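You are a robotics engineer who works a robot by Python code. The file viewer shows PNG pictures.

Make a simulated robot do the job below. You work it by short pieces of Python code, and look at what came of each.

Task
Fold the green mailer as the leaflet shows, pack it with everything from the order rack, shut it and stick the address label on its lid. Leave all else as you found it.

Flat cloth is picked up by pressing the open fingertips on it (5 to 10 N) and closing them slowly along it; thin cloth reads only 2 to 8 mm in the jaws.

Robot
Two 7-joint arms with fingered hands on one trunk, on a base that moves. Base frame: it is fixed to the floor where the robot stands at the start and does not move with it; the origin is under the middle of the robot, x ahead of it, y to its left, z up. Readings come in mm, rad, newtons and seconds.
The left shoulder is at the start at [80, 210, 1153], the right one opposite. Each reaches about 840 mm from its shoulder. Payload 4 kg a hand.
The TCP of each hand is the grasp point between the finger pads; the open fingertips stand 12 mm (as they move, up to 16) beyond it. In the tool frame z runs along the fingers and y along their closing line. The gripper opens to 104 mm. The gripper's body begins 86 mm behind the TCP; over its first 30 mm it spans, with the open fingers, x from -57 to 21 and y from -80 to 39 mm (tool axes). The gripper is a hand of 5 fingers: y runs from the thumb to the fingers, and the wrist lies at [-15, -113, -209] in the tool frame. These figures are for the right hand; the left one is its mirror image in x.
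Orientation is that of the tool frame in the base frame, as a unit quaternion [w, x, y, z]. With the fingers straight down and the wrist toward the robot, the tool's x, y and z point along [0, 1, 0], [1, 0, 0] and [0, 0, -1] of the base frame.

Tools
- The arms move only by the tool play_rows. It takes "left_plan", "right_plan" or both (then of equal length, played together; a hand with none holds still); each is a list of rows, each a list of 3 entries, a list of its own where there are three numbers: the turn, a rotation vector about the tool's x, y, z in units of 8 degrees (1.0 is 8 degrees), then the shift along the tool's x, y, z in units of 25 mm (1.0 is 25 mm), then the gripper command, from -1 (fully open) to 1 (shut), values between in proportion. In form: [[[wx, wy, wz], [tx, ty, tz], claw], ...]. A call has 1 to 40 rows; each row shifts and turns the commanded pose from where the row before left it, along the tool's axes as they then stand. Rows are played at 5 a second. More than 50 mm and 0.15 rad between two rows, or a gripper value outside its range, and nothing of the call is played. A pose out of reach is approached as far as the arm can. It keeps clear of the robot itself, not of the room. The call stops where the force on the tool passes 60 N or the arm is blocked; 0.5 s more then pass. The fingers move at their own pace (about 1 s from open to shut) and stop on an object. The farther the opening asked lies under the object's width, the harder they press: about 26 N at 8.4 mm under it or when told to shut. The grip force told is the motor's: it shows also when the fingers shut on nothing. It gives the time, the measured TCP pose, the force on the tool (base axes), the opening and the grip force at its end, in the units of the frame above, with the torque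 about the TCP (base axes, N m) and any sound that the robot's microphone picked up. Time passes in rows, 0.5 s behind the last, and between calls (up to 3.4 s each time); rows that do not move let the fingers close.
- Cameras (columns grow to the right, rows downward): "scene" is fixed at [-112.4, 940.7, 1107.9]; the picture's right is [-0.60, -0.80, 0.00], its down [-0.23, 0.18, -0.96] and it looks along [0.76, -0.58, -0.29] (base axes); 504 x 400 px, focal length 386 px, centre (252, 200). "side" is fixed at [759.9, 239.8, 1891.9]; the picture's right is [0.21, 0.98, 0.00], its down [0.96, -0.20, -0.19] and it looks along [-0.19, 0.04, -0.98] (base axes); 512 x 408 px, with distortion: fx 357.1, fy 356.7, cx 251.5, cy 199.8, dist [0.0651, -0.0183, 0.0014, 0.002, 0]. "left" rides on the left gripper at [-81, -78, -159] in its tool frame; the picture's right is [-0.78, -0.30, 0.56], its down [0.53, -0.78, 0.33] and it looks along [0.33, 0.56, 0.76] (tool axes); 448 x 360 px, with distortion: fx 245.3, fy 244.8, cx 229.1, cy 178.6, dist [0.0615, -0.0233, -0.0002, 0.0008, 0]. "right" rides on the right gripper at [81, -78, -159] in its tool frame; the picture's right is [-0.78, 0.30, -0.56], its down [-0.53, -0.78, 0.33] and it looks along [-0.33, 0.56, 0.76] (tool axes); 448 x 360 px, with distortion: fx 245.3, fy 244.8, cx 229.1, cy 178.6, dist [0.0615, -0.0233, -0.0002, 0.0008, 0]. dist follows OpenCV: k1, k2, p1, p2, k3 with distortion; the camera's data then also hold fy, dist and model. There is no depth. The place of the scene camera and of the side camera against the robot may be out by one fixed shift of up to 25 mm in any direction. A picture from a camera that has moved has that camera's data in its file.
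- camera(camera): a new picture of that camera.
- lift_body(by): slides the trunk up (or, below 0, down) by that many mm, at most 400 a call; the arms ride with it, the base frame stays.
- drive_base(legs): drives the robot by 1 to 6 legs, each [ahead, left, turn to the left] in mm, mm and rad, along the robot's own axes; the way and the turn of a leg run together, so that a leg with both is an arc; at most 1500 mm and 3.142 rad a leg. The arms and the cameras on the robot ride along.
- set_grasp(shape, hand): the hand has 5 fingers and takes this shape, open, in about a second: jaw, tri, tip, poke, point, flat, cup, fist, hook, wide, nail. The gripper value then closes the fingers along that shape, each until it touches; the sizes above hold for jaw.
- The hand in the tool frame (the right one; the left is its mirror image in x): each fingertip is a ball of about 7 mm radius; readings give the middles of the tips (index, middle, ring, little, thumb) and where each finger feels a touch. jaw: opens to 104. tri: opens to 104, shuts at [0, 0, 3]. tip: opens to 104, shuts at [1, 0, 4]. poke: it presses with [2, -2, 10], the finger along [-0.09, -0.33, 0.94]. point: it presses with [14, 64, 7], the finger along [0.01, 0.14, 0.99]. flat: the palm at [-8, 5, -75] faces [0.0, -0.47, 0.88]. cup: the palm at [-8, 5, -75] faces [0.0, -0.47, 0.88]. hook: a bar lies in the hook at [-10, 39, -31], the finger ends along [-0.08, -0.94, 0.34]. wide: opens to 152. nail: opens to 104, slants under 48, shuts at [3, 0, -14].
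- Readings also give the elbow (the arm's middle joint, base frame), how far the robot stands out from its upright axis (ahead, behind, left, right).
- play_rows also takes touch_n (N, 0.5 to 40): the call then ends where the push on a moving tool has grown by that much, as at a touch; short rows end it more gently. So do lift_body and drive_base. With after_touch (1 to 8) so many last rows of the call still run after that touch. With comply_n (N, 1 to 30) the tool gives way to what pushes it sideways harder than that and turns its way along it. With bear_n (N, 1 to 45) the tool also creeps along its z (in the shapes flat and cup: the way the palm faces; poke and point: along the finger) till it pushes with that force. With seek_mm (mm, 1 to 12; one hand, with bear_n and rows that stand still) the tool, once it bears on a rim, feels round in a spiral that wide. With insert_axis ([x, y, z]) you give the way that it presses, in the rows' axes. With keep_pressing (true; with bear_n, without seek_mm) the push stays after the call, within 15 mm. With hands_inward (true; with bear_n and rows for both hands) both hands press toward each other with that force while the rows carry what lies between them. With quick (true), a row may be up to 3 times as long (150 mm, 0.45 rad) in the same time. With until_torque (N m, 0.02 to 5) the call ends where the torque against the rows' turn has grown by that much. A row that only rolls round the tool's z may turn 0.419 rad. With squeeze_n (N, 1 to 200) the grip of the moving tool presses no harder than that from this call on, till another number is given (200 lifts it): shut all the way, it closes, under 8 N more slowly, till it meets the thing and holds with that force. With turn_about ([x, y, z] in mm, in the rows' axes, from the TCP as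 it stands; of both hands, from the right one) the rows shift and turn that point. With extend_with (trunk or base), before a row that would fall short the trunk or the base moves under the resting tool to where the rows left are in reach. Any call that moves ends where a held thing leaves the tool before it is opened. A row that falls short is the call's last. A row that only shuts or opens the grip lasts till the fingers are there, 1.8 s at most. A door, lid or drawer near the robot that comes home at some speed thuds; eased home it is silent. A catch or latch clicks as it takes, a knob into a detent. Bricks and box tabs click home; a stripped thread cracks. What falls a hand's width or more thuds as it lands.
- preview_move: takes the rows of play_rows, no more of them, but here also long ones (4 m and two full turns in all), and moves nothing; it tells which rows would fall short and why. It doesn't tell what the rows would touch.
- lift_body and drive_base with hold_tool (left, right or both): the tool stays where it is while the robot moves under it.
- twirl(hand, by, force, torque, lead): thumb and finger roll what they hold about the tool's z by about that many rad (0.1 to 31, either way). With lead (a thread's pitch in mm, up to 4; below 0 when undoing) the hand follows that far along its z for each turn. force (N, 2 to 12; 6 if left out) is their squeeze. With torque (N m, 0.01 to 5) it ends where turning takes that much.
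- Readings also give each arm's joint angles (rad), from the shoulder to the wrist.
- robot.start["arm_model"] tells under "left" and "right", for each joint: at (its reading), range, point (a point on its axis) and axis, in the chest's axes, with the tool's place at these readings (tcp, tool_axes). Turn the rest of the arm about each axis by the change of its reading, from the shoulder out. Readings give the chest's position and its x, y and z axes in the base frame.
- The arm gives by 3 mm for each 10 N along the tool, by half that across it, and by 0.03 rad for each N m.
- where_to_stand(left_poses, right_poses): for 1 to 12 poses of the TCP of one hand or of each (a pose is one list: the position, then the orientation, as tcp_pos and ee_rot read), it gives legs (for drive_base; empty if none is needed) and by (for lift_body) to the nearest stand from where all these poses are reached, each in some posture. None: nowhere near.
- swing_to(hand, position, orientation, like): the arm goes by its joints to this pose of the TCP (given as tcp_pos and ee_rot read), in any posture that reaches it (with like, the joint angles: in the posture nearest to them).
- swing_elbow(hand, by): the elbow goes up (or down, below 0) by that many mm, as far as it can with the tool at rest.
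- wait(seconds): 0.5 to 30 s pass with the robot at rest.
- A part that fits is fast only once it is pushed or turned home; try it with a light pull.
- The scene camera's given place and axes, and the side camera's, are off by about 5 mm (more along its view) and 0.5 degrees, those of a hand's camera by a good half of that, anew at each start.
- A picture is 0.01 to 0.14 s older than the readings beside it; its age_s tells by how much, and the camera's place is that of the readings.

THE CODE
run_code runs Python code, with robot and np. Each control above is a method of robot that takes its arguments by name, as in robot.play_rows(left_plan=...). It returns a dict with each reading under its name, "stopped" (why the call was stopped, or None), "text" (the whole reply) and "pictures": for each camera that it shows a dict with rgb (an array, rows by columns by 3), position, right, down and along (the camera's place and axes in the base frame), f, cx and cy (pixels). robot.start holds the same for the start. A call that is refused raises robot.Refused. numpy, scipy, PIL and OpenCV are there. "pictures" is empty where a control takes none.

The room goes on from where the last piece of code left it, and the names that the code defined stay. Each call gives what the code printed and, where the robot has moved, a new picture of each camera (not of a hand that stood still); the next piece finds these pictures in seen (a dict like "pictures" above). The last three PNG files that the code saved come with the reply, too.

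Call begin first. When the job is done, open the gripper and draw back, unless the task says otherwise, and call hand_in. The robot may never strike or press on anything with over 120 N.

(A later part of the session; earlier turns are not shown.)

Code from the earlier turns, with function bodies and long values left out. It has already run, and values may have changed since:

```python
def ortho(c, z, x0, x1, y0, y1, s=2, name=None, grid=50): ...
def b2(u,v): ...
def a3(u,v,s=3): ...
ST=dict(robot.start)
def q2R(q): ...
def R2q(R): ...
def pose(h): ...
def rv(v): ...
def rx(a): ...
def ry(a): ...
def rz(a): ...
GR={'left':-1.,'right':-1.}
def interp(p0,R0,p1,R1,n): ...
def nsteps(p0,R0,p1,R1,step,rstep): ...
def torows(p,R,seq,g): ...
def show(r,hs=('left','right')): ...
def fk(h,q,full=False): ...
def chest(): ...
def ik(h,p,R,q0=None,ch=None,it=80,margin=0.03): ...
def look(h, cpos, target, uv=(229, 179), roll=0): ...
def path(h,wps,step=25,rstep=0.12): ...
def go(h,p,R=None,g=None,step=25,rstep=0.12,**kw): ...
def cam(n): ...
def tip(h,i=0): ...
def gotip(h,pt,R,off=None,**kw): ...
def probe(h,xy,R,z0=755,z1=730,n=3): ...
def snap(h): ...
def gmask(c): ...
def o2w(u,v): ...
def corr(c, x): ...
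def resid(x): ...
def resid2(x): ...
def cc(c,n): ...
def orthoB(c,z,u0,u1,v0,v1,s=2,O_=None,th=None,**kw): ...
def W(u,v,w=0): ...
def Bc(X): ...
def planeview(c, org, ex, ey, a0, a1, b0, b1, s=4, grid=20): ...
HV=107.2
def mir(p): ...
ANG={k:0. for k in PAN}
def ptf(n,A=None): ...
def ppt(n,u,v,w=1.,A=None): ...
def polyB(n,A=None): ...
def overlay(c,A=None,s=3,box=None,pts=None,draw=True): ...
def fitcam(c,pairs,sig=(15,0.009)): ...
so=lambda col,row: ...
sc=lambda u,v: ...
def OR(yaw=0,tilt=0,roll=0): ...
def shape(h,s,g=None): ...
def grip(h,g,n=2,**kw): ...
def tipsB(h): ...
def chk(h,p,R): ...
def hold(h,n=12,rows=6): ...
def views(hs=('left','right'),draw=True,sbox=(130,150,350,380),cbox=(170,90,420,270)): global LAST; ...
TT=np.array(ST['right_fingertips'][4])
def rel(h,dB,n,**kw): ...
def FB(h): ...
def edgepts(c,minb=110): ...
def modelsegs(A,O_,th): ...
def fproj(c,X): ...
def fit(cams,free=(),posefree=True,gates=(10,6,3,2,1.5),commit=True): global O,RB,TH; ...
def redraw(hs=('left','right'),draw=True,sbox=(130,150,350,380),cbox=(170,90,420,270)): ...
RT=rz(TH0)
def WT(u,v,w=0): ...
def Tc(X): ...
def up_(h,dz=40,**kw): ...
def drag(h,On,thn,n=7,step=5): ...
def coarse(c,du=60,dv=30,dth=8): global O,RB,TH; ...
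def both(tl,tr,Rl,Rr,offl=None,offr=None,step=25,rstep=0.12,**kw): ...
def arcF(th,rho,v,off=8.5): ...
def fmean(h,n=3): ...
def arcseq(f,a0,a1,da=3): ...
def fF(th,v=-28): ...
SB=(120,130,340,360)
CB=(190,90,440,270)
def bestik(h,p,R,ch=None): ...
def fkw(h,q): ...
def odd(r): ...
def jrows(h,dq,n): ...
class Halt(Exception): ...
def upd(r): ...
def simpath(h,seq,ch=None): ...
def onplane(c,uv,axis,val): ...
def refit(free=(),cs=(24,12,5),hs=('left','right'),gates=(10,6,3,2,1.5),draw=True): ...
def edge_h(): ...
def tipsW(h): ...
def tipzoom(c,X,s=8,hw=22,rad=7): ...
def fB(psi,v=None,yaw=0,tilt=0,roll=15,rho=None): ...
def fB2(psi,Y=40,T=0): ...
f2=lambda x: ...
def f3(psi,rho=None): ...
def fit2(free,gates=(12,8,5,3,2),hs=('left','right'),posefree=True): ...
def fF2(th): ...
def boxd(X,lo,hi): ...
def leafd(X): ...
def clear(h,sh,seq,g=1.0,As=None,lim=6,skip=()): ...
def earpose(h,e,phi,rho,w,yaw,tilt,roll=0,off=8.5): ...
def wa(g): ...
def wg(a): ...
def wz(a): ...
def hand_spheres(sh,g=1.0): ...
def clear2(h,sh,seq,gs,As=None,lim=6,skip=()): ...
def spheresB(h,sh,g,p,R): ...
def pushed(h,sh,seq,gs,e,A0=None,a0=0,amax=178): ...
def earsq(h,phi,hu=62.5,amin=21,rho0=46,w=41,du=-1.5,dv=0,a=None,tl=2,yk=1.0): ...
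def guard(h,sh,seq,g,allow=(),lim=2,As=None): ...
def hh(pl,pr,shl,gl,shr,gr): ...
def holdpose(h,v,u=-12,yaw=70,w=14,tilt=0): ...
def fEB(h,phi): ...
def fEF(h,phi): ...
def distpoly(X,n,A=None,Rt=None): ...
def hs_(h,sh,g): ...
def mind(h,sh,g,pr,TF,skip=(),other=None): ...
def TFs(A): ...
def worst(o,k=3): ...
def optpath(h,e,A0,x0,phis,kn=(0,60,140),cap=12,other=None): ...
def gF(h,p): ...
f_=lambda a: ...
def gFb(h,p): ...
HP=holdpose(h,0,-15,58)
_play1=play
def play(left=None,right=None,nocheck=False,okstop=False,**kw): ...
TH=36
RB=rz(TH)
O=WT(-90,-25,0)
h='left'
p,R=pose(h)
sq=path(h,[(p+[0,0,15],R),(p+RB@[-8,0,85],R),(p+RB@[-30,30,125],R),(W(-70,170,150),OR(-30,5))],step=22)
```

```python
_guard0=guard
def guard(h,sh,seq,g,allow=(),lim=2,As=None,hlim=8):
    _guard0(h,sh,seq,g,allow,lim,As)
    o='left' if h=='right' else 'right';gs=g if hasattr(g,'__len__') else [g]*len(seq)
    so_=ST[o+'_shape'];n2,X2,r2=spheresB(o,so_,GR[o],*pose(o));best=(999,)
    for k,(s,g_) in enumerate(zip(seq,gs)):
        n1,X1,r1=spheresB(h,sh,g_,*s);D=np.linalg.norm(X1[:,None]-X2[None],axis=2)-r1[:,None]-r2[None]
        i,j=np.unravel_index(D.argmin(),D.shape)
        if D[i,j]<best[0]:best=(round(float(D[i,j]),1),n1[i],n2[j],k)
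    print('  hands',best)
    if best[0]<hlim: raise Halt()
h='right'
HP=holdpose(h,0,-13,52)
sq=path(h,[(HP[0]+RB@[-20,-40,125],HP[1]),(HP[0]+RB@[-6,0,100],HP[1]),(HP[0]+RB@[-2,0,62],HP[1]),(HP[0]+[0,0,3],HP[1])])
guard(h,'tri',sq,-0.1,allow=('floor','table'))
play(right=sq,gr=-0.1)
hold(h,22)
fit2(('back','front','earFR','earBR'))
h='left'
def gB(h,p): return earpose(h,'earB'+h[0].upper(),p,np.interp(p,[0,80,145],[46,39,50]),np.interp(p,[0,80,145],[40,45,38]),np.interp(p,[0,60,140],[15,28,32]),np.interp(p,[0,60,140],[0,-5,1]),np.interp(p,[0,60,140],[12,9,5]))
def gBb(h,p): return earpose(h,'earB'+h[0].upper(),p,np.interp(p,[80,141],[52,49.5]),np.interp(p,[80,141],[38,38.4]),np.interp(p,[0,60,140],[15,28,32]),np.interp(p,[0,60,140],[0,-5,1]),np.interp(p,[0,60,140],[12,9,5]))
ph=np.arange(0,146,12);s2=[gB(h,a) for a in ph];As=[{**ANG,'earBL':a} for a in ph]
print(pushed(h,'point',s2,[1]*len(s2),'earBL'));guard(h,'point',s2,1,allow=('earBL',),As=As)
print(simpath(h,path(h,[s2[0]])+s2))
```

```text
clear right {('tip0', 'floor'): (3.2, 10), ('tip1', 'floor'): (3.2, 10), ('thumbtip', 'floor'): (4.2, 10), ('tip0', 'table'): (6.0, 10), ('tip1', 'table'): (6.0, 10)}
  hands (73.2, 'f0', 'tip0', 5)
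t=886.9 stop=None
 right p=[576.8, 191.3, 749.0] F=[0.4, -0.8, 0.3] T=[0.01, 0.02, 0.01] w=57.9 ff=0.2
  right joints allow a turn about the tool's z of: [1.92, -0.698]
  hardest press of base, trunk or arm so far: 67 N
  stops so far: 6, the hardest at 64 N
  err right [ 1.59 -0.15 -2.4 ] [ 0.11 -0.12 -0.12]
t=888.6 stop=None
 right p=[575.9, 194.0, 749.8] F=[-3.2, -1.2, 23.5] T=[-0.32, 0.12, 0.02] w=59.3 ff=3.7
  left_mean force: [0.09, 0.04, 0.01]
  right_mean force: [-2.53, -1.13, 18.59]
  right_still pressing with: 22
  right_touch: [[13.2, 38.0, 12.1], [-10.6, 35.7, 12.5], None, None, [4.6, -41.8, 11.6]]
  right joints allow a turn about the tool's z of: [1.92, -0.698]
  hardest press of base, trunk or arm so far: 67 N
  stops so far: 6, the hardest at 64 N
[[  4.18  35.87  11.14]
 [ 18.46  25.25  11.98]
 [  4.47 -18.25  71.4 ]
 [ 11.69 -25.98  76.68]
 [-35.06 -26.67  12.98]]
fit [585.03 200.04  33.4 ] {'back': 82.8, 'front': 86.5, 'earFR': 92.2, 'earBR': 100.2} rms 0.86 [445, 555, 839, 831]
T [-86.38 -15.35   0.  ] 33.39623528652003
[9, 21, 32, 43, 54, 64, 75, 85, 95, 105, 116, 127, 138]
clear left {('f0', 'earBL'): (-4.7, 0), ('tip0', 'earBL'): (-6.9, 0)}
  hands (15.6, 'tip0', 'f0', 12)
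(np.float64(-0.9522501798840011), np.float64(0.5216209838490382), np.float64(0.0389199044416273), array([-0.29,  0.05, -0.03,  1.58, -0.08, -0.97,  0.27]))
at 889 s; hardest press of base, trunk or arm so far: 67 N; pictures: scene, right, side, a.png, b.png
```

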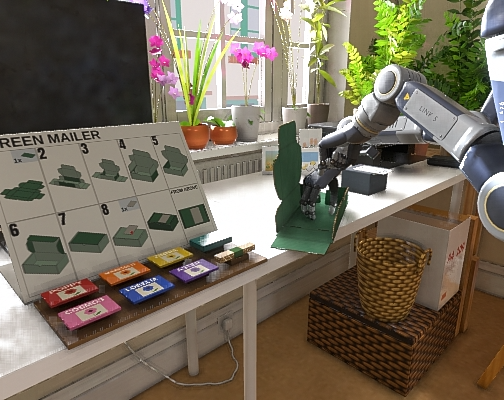

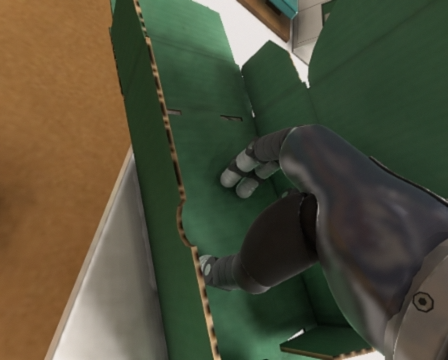

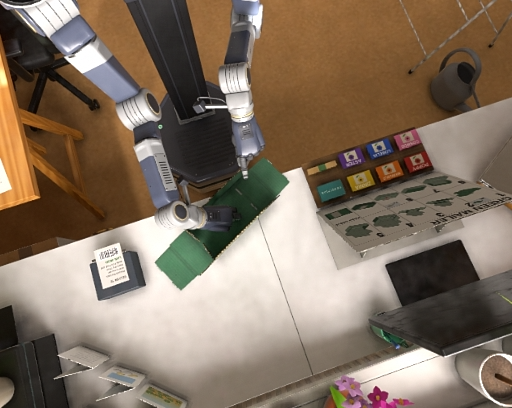

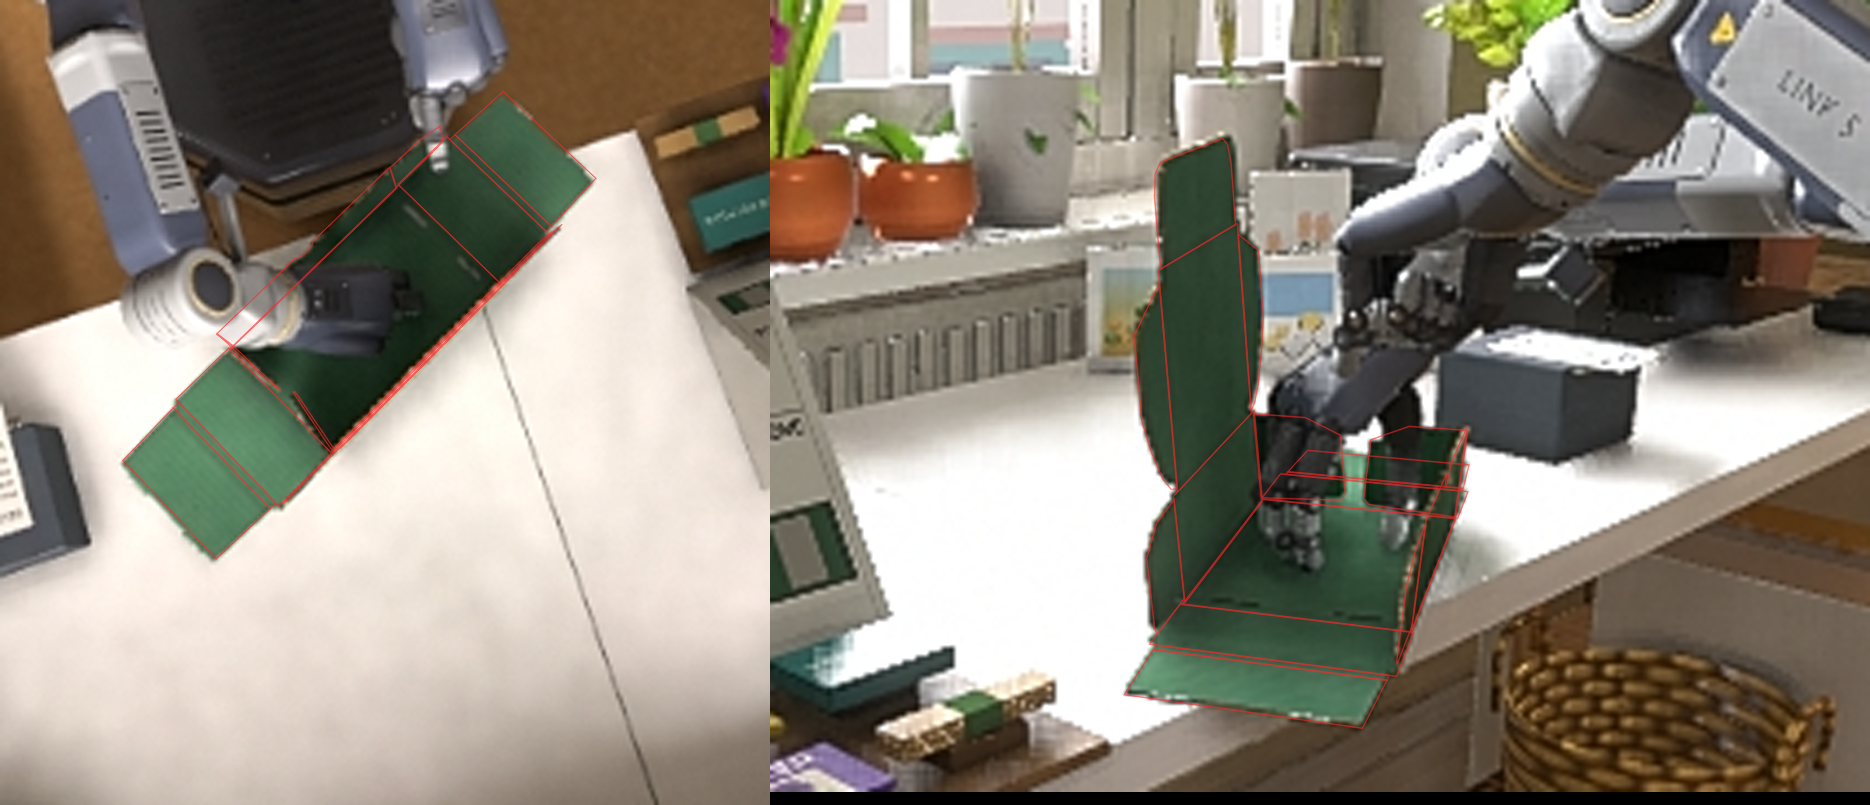

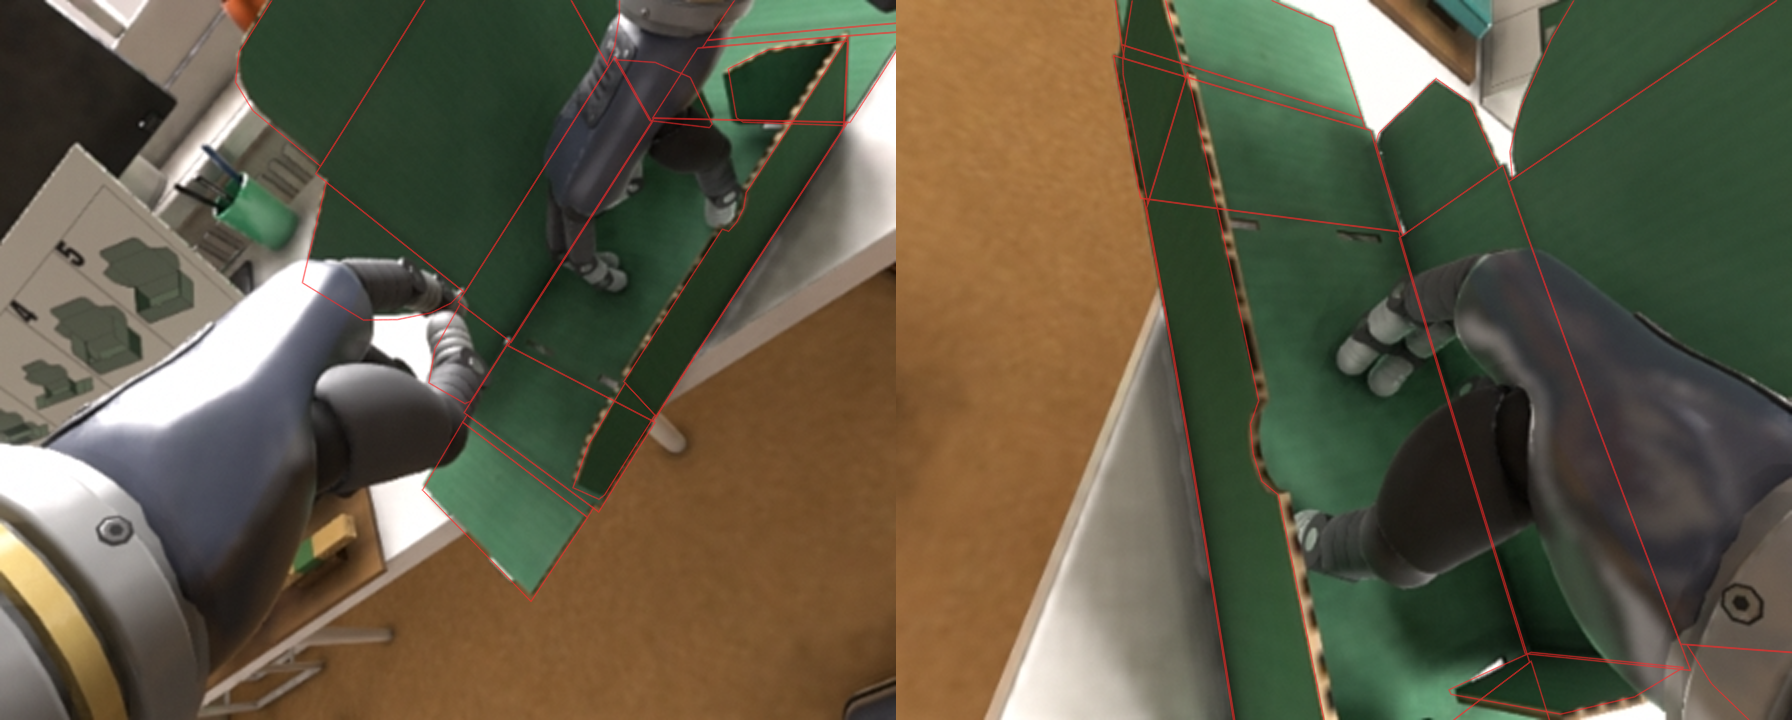

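```python
h='left'
def sh_(pr,d): return (pr[0]+RB@np.array(d,float),pr[1])
fb=lambda a:sh_(gB(h,a),[np.interp(a,[0,80,140],[9,3,4]),0,0])
fbb=lambda a:sh_(gBb(h,a),[4,0,0])
p0,R0=fb(-5)
sq=path(h,[(p0+RB@[-30,60,80],R0),(p0+RB@[0,40,10],R0),(p0,R0)])
guard(h,'point',sq,1)
play(left=sq,quiet=True);print(tipsB(h)[0],FB(h),ST.get('left_touch'))
for a0,a1 in((-5,45),(45,90),(90,143)):
    play(left=arcseq(fb,a0,a1,5),quiet=True);print(a1,tipsB(h)[0],FB(h),ST.get('left_touch'))
ANG['earBL']=138
fit2(('back','front','earBL'))
```

```text
clear left {('tip0', 'earBL'): (5.9, 9)}
  hands (105.2, 'tip0', 'palm', 0)
[ 86.69 151.72  41.04] [ 1.06 -0.22 -0.4 ] None
45 [ 46.17 138.81  43.42] [ 0.61  0.92 -1.6 ] [[-17.7, 59.7, 0.8], None, None, None, None]
90 [ 26.87 109.96  44.33] [-0.01  1.44 -0.3 ] [[-19.4, 68.4, 4.6], None, None, None, None]
143 [30.38 69.2  38.45] [-0.7   1.66  0.  ] [[-14.9, 68.8, -0.2], None, None, None, None]
fit [586.51 196.96  33.29] {'back': 86.6, 'front': 86.5, 'earBL': 135.6} rms 0.77 [645, 496, 756, 444]
T [-85.29 -18.58   0.  ] 33.29265393246609
at 899 s; hardest press of base, trunk or arm so far: 67 N; pictures: scene, left, side, a.png, b.png
```

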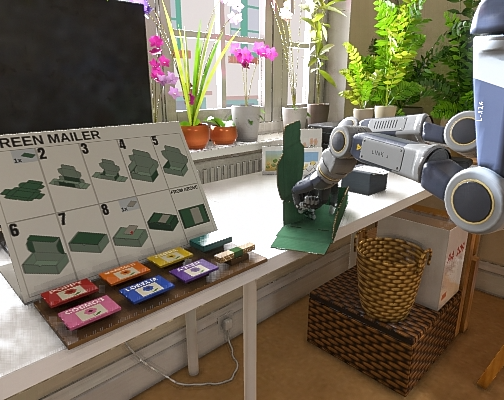

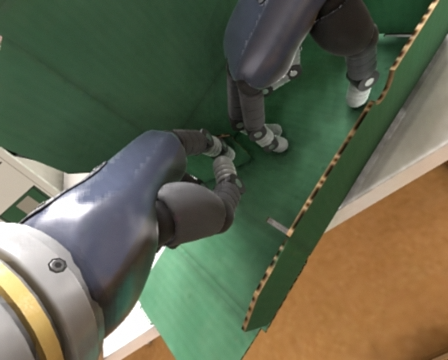

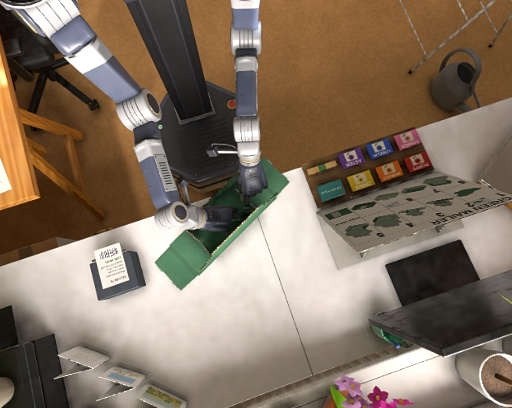

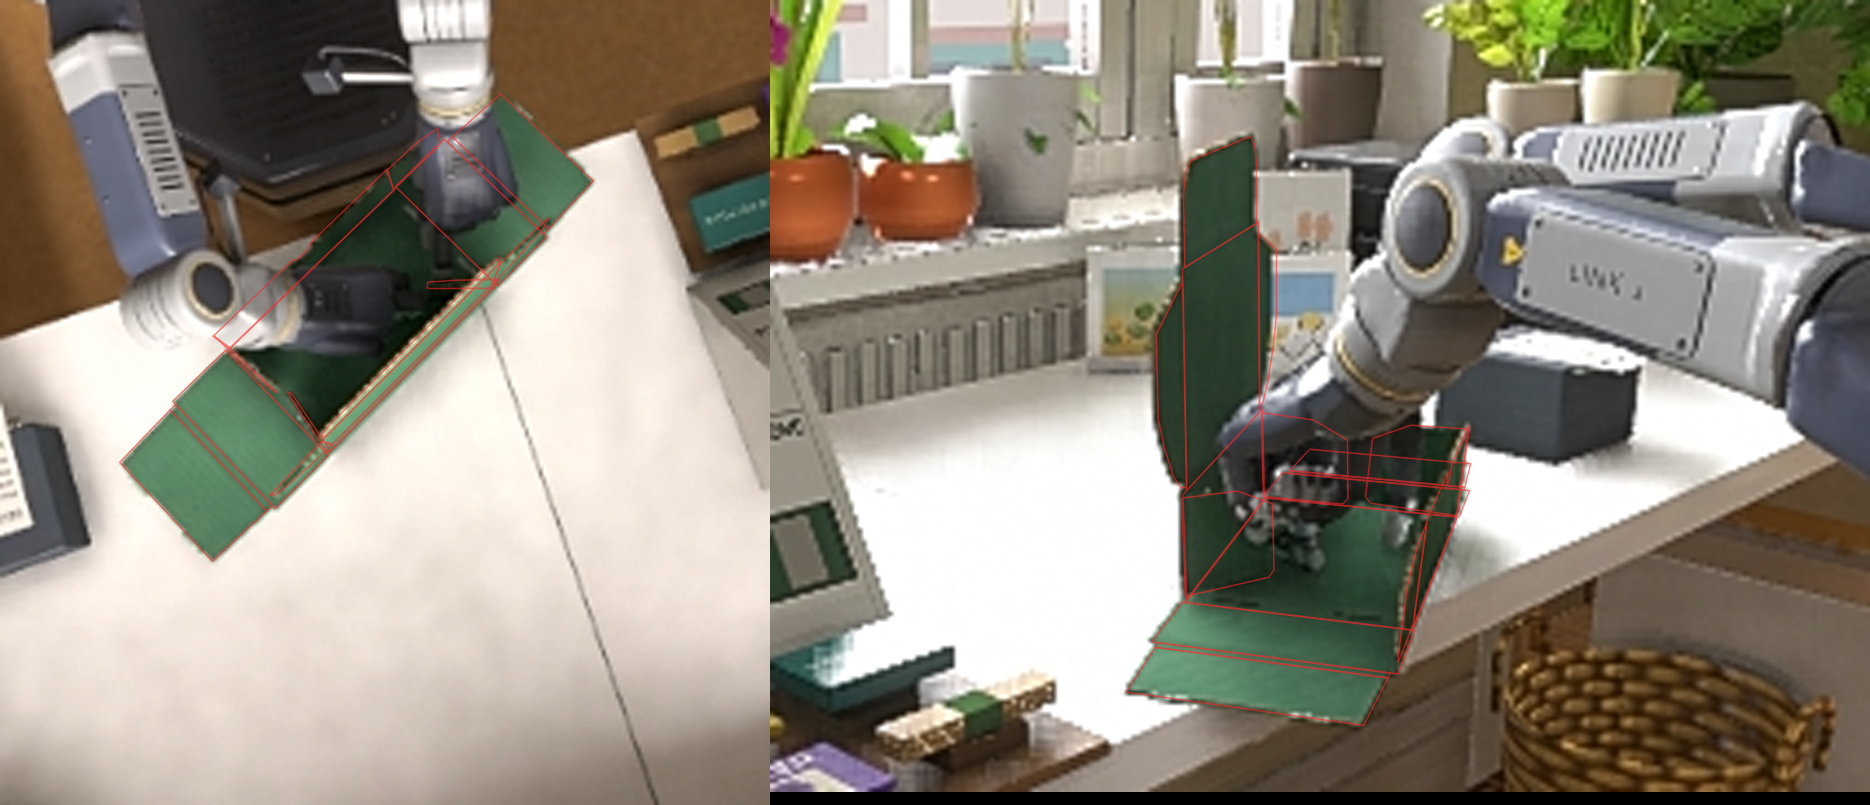

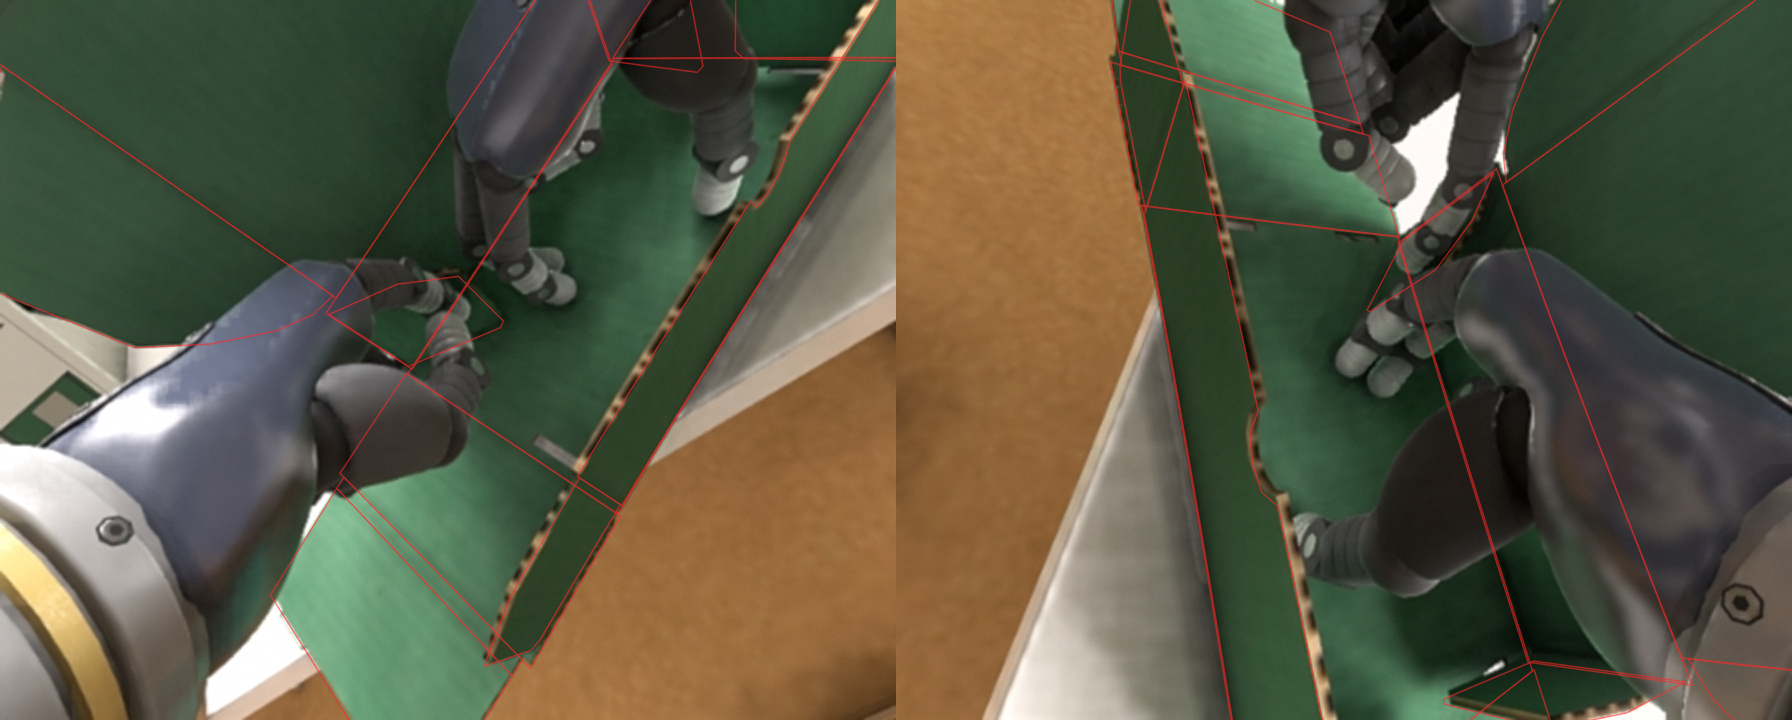

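```python
h='left'
play(left=[fbb(142)]*2+arcseq(fbb,142,70,8),quiet=True);print(tipsB(h)[0],FB(h),ST.get('left_touch'))
O=O+RB@[0,1.5,0]
ANG['earBL']=97
ff=lambda a:sh_(gF(h,a),[np.interp(a,[0,80,140],[-2,1,0]),0,0])
p,R=pose(h);p0,R0=ff(-10)
sq=path(h,[(p+RB@[0,30,45],R),(p0+RB@[0,15,50],R0),(p0,R0)])
guard(h,'point',sq,1)
ph=np.arange(0,146,12);s2=[ff(a) for a in ph];As=[{**ANG,'earFL':a} for a in ph]
print(pushed(h,'point',s2,[1]*len(s2),'earFL'));guard(h,'point',s2,1,allow=('earFL',),As=As)
print(simpath(h,sq+s2))
play(left=sq,quiet=True);print(tipsB(h)[0],FB(h),ST.get('left_touch'))
for a0,a1 in((-10,45),(45,90),(90,141)):
    play(left=arcseq(ff,a0,a1,5),quiet=True);print(a1,tipsB(h)[0],FB(h),ST.get('left_touch'))
ANG['earFL']=138
fit2(('back','front','earBL','earFL'))
```

```text
[ 22.42 127.96  39.67] [ 0.55  0.11 -0.2 ] None
clear left {}
  hands (79.9, 'tip0', 'f0', 0)
[0, 11, 24, 36, 48, 60, 72, 84, 95, 107, 120, 132, 144]
clear left {('f0', 'earFL'): (0.0, 3), ('tip0', 'earFL'): (0.2, 12)}
  hands (35.7, 'f0', 'f0', 12)
(np.float64(-0.7061869635858267), np.float64(0.49039983982741786), np.float64(0.18897149685905038), array([-0.55,  0.12,  0.63,  1.46,  0.65, -1.22, -1.14]))
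[-83.05 144.81  46.31] [-0.19 -0.83  0.7 ] None
45 [-44.99 137.71  45.16] [-0.59  1.11 -0.9 ] [[-9.8, 68.8, 4.2], None, None, None, None]
90 [-25.13 109.57  44.06] [-0.31  1.16  0.6 ] [[-18.2, 68.6, 5.1], None, None, None, None]
141 [-28.14  69.49  40.79] [1.59 2.78 1.2 ] [[-17.8, 66.3, 5.3], None, None, None, None]
fit [583.93 198.57  33.09] {'back': 82.1, 'front': 89.5, 'earBL': 91.4, 'earFL': 139.2} rms 0.86 [434, 461, 486, 454]
T [-87.65 -16.67   0.  ] 33.08792356658788
at 913 s; hardest press of base, trunk or arm so far: 67 N; pictures: scene, left, side, a.png, b.png
```

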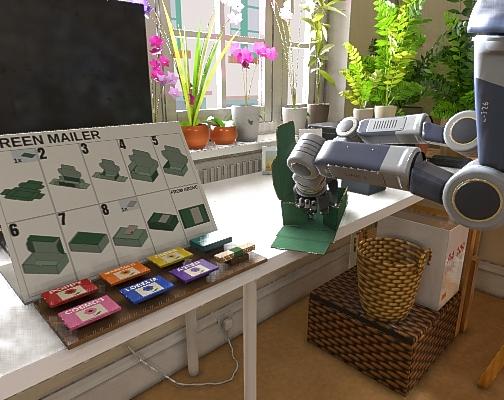

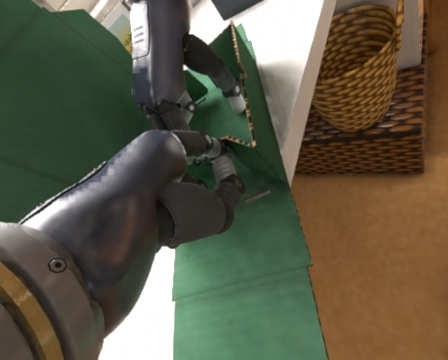

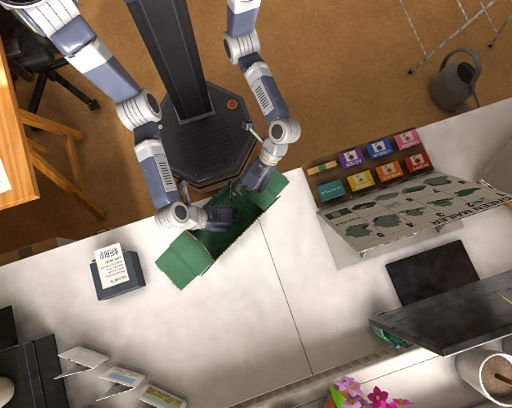

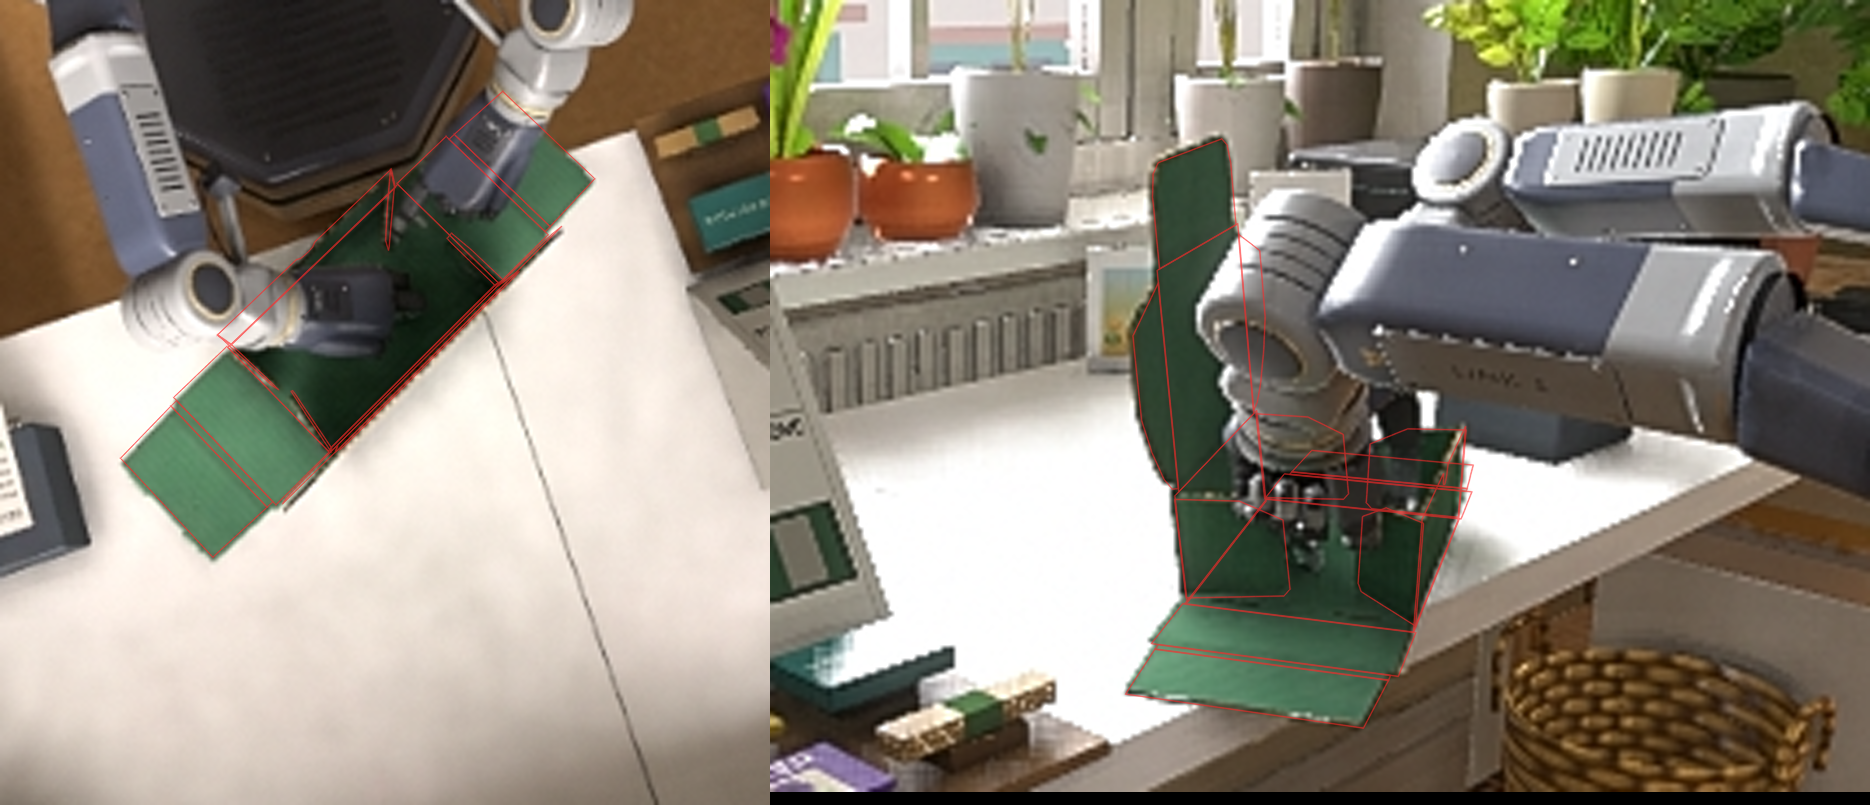

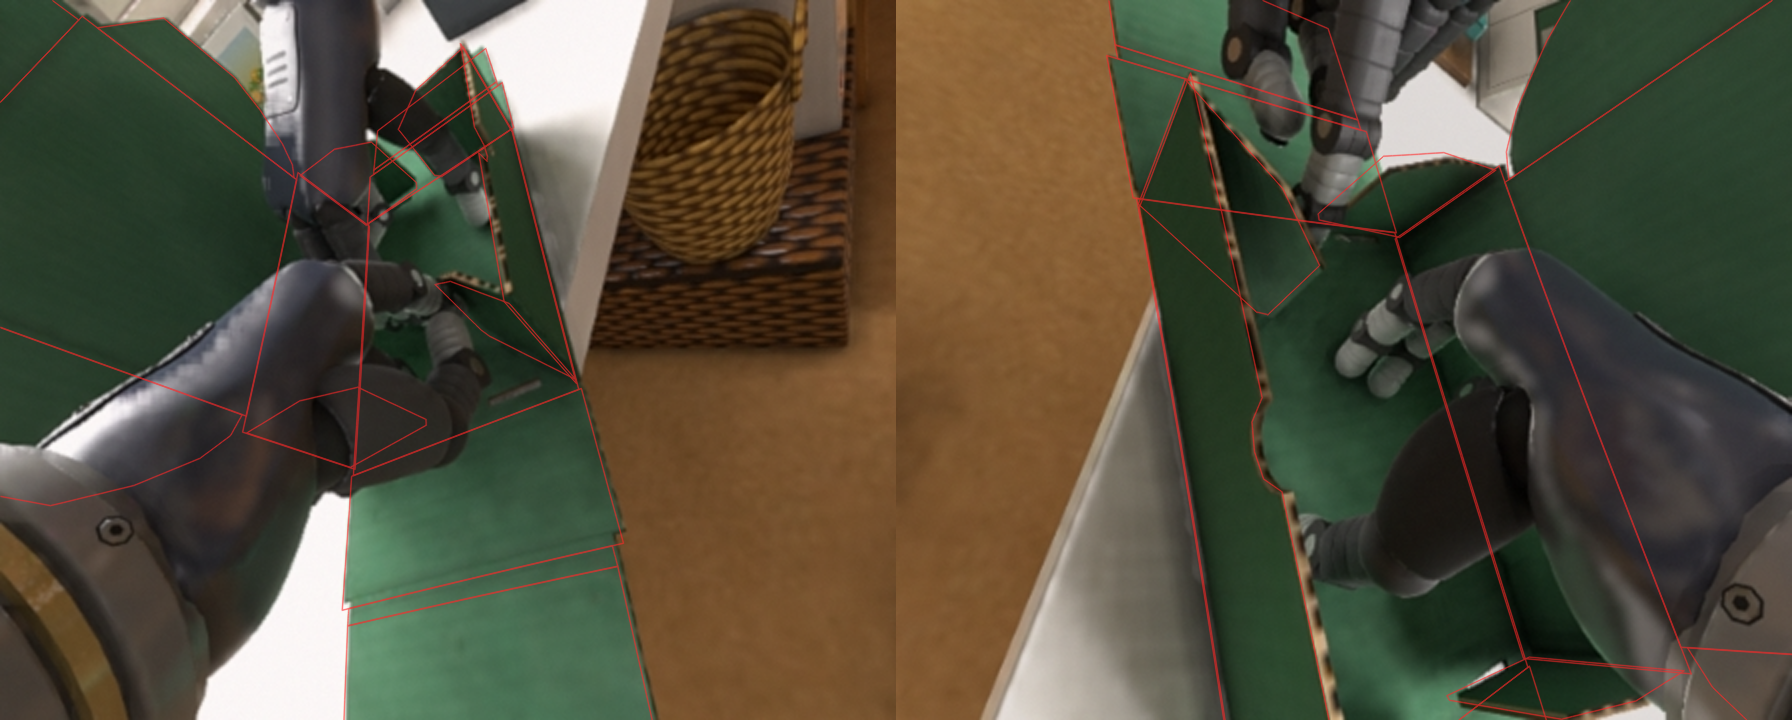

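```python
h='left'
play(left=[gFb(h,142)]*2+arcseq(lambda a:gFb(h,a),142,70,8),quiet=True);print(tipsB(h)[0],FB(h),ST.get('left_touch'))
p,R=pose(h)
sq=path(h,[(p+RB@[-10,25,60],OR(-45,8))]);guard(h,'point',sq,1,allow=('earFL',))
play(left=sq,quiet=True)
ANG['earFL']=96;ANG['earBL']=97
fit2(('back','front','earBL','earFL','earFR','earBR'))
```

```text
[-20.53 128.75  39.86] [0.19 0.47 0.6 ] None
clear left {}
  hands (89.7, 'tip0', 'f0', 0)
fit [586.49 197.02  33.21] {'back': 81.8, 'front': 84.9, 'earBL': 94.7, 'earFL': 93.2, 'earFR': 96.7, 'earBR': 103.2} rms 0.83 [482, 515, 675, 635]
T [-85.3  -18.52   0.  ] 33.20748381234597
at 916 s; hardest press of base, trunk or arm so far: 67 N; pictures: scene, left, side, a.png, b.png
```

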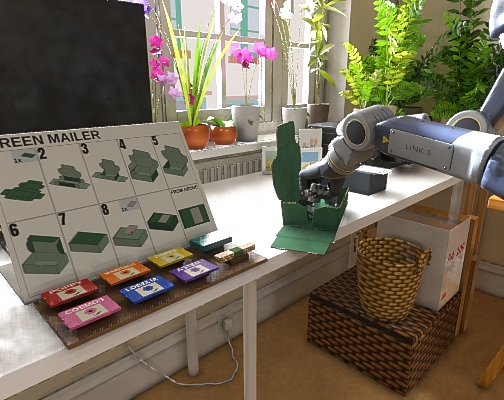

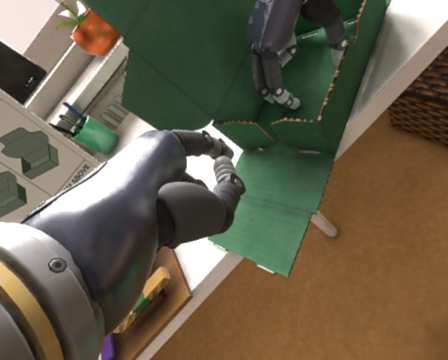

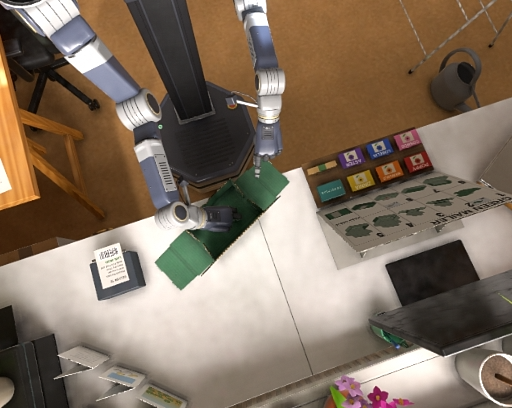

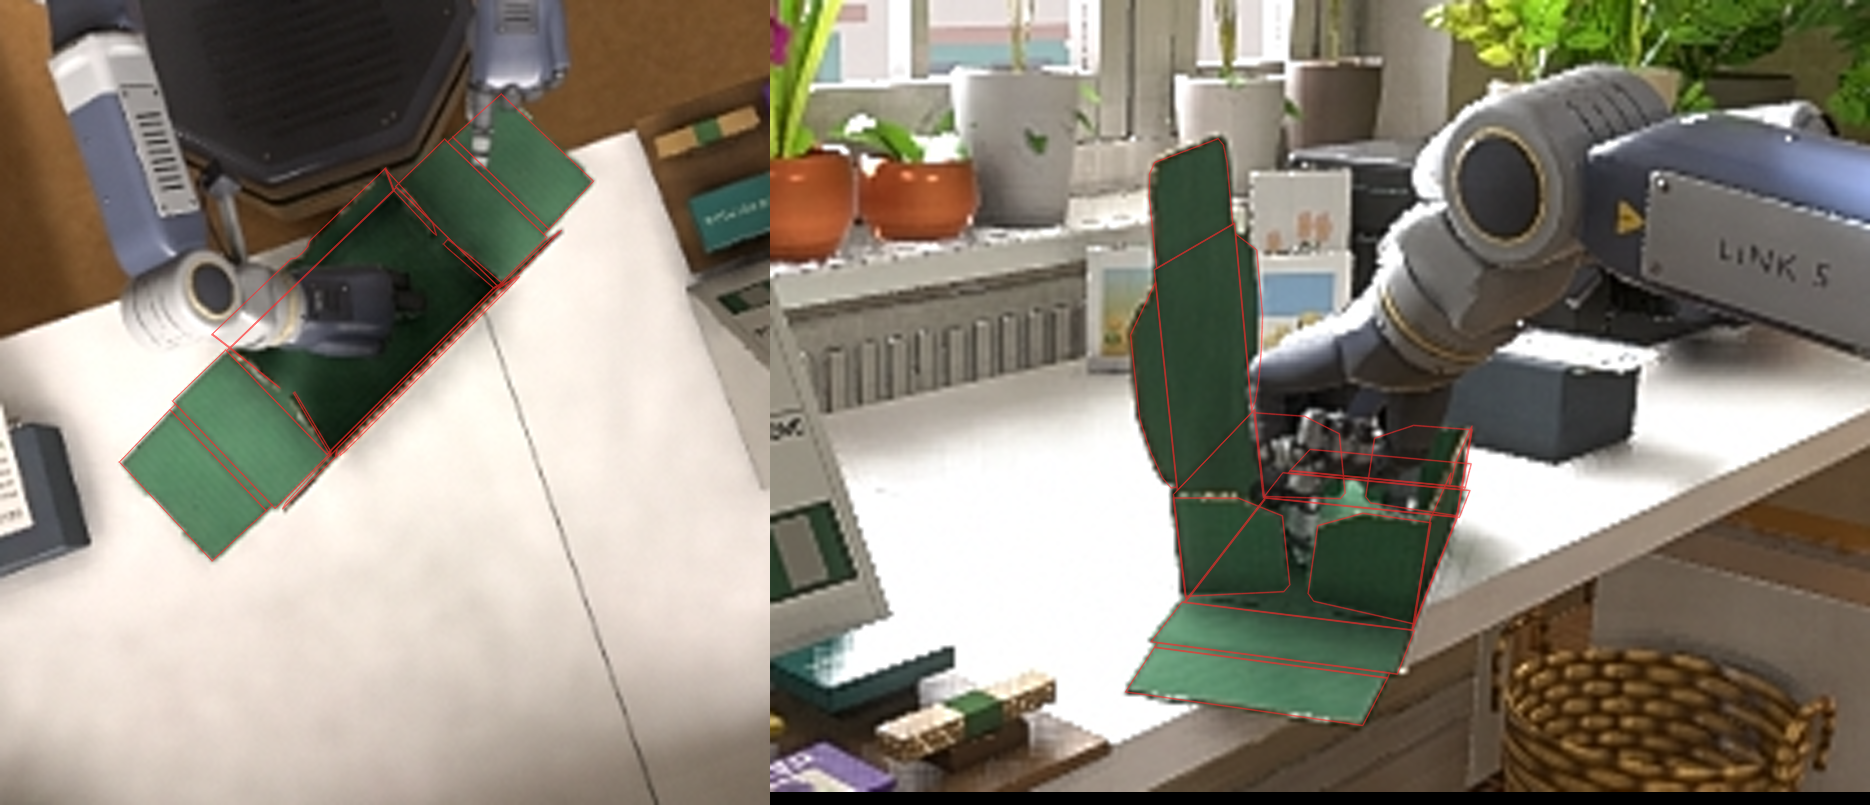

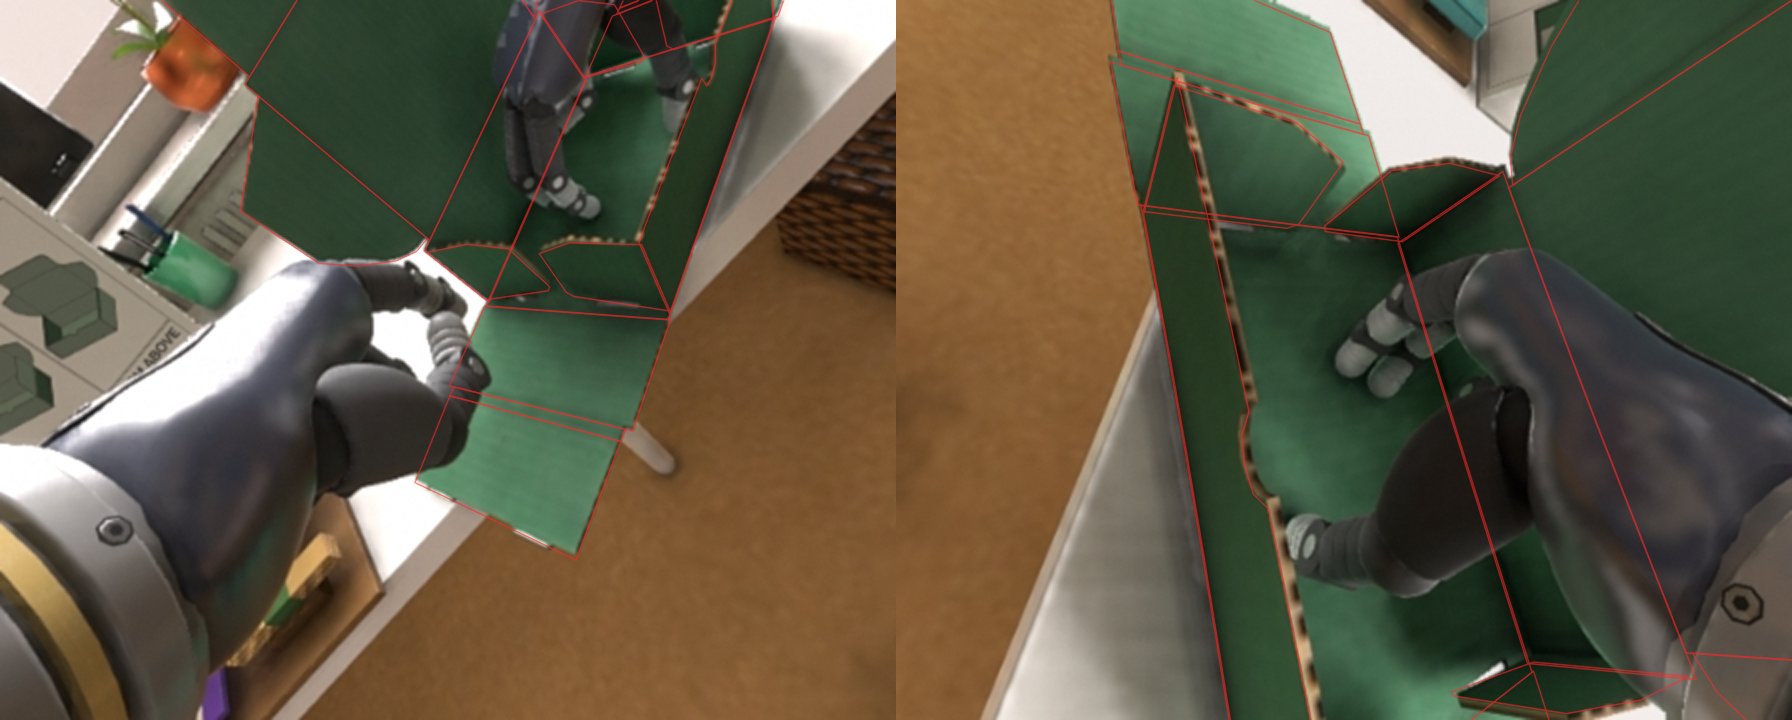

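```python
def sidept(sv,th,rho,u,off=8.5):
    t=np.radians(th);return np.array([u,sv*(HV+rho*np.cos(t)+off*np.sin(t)),1.4+rho*np.sin(t)-off*np.cos(t)])
def TTh(h): return TT*[(1 if h=='right' else -1),1,1]
def fS(h,th,u=-25,rho=None,yaw=80,tilt=None,off=8.5):
    sv=1 if h=='left' else -1
    rho=np.interp(th,[0,90],[121,118]) if rho is None else rho
    tilt=np.interp(th,[0,45,90],[32,22,5]) if tilt is None else tilt
    R=OR(-sv*yaw,tilt);return (W(*sidept(sv,th,rho,u,off))-R@TTh(h),R)
h='left'
_,Xo,ro=spheresB('right','tri',-0.1,*pose('right'))
for th in(-5,0,10,20,35,50,70,90):
    print(th,worst(mind(h,'nail',0.15,fS(h,th),TFs({**ANG,'sideL':max(th,0)}),[(['thumbtip'],'inL')],(Xo,ro)),4),worst(mind(h,'nail',0.15,fS(h,th),TFs({**ANG,'sideL':max(th,0)})),1))
p0,R0=fS(h,-4,rho=155)
sq=path(h,[(p0+[0,0,70],R0),(p0,R0)])+[fS(h,a) for a in range(-4,93,4)]
print(simpath(h,sq[:8]),simpath(h,sq))
```

```text
-5 [('rollL', 'tip0', 2.5), ('inL', 'tip0', 2.6), ('sideL', 'tip0', 3.9), ('table', 'tip0', 5.4)] [('rollL', 'tip0', 2.5)]
0 [('inL', 'thumb', 2.9), ('rollL', 'tip0', 13.0), ('sideL', 'tip0', 14.1), ('table', 'tip0', 15.9)] [('inL', 'thumbtip', -0.2)]
10 [('inL', 'thumb', 3.8), ('rollL', 'tip0', 19.8), ('sideL', 'tip0', 21.6), ('table', 'thumbtip', 27.6)] [('inL', 'thumbtip', -0.3)]
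20 [('inL', 'thumb', 4.9), ('rollL', 'tip0', 26.5), ('sideL', 'tip0', 28.9), ('table', 'thumbtip', 38.7)] [('inL', 'thumbtip', -0.4)]
35 [('inL', 'thumb', 7.3), ('rollL', 'tip0', 36.3), ('sideL', 'tip0', 39.6), ('earFL', 'f0', 46.8)] [('inL', 'thumbtip', -0.4)]
50 [('inL', 'thumb', 9.8), ('rollL', 'thumbtip', 41.6), ('sideL', 'thumbtip', 48.3), ('earFL', 'tip0', 49.3)] [('inL', 'thumbtip', -0.4)]
70 [('inL', 'thumb', 13.1), ('rollL', 'thumbtip', 41.1), ('other', 'f0', 44.9), ('sideL', 'thumbtip', 47.9)] [('inL', 'thumbtip', -0.4)]
90 [('inL', 'f2', 10.5), ('other', 'f0', 14.9), ('rollL', 'thumbtip', 40.7), ('lid', 'palm', 47.4)] [('inL', 'thumbtip', -0.2)]
(np.float64(-0.8586925847286266), np.float64(0.620864651672457), np.float64(0.246559996245805), array([-0.64, -0.04,  1.15,  1.33,  1.27, -1.37, -1.77])) (np.float64(-0.8586925847286266), np.float64(0.6112527823860556), np.float64(0.246559996245805), array([-0.82,  0.37,  0.87,  1.56,  0.33, -1.4 , -1.  ]))
at 916 s; hardest press of base, trunk or arm so far: 67 N; pictures: none, as the robot has not moved
```

```python
h='left'
p,R=pose(h)
go(h,p+RB@[-10,50,20],R,quiet=True)
shape(h,'jaw');shape(h,'nail',0.15)
print(ST['left_fingertips'])
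p0,R0=fS(h,0,rho=152,off=13)
p1,R1=fS(h,0,rho=119,off=13)
sq=path(h,[(p0+[0,0,60],R0),(p0,R0),(p1,R1)],step=18)
guard(h,'nail',sq,0.15)
play(left=sq,gl=0.15)
print(tipsB(h))
views(('left','right'),True,SB,CB)
```

```text
[[-1.0, 29.3, -14.2], [9.1, -4.3, -47.0], [24.4, -6.9, -55.2], [36.1, -8.4, -61.6], [-1.0, -29.9, -15.5]]
clear left {('thumbtip', 'inL'): (4.3, 12), ('thumbbase', 'inL'): (6.0, 12), ('thumb', 'inL'): (1.5, 12)}
BAD {('thumb', 'inL'): (1.5, 12)}
Traceback (most recent call last):
  File "code101", line 9, in <module>
    guard(h,'nail',sq,0.15)
    ~~~~~^^^^^^^^^^^^^^^^^^
  File "code96", line 3, in guard
    _guard0(h,sh,seq,g,allow,lim,As)
    ~~~~~~~^^^^^^^^^^^^^^^^^^^^^^^^^
  File "code83", line 5, in guard
    if bad: print('BAD',bad);raise Halt()
                             ^^^^^^^^^^^^
Halt
at 921 s; hardest press of base, trunk or arm so far: 67 N; pictures: scene, left, side
```

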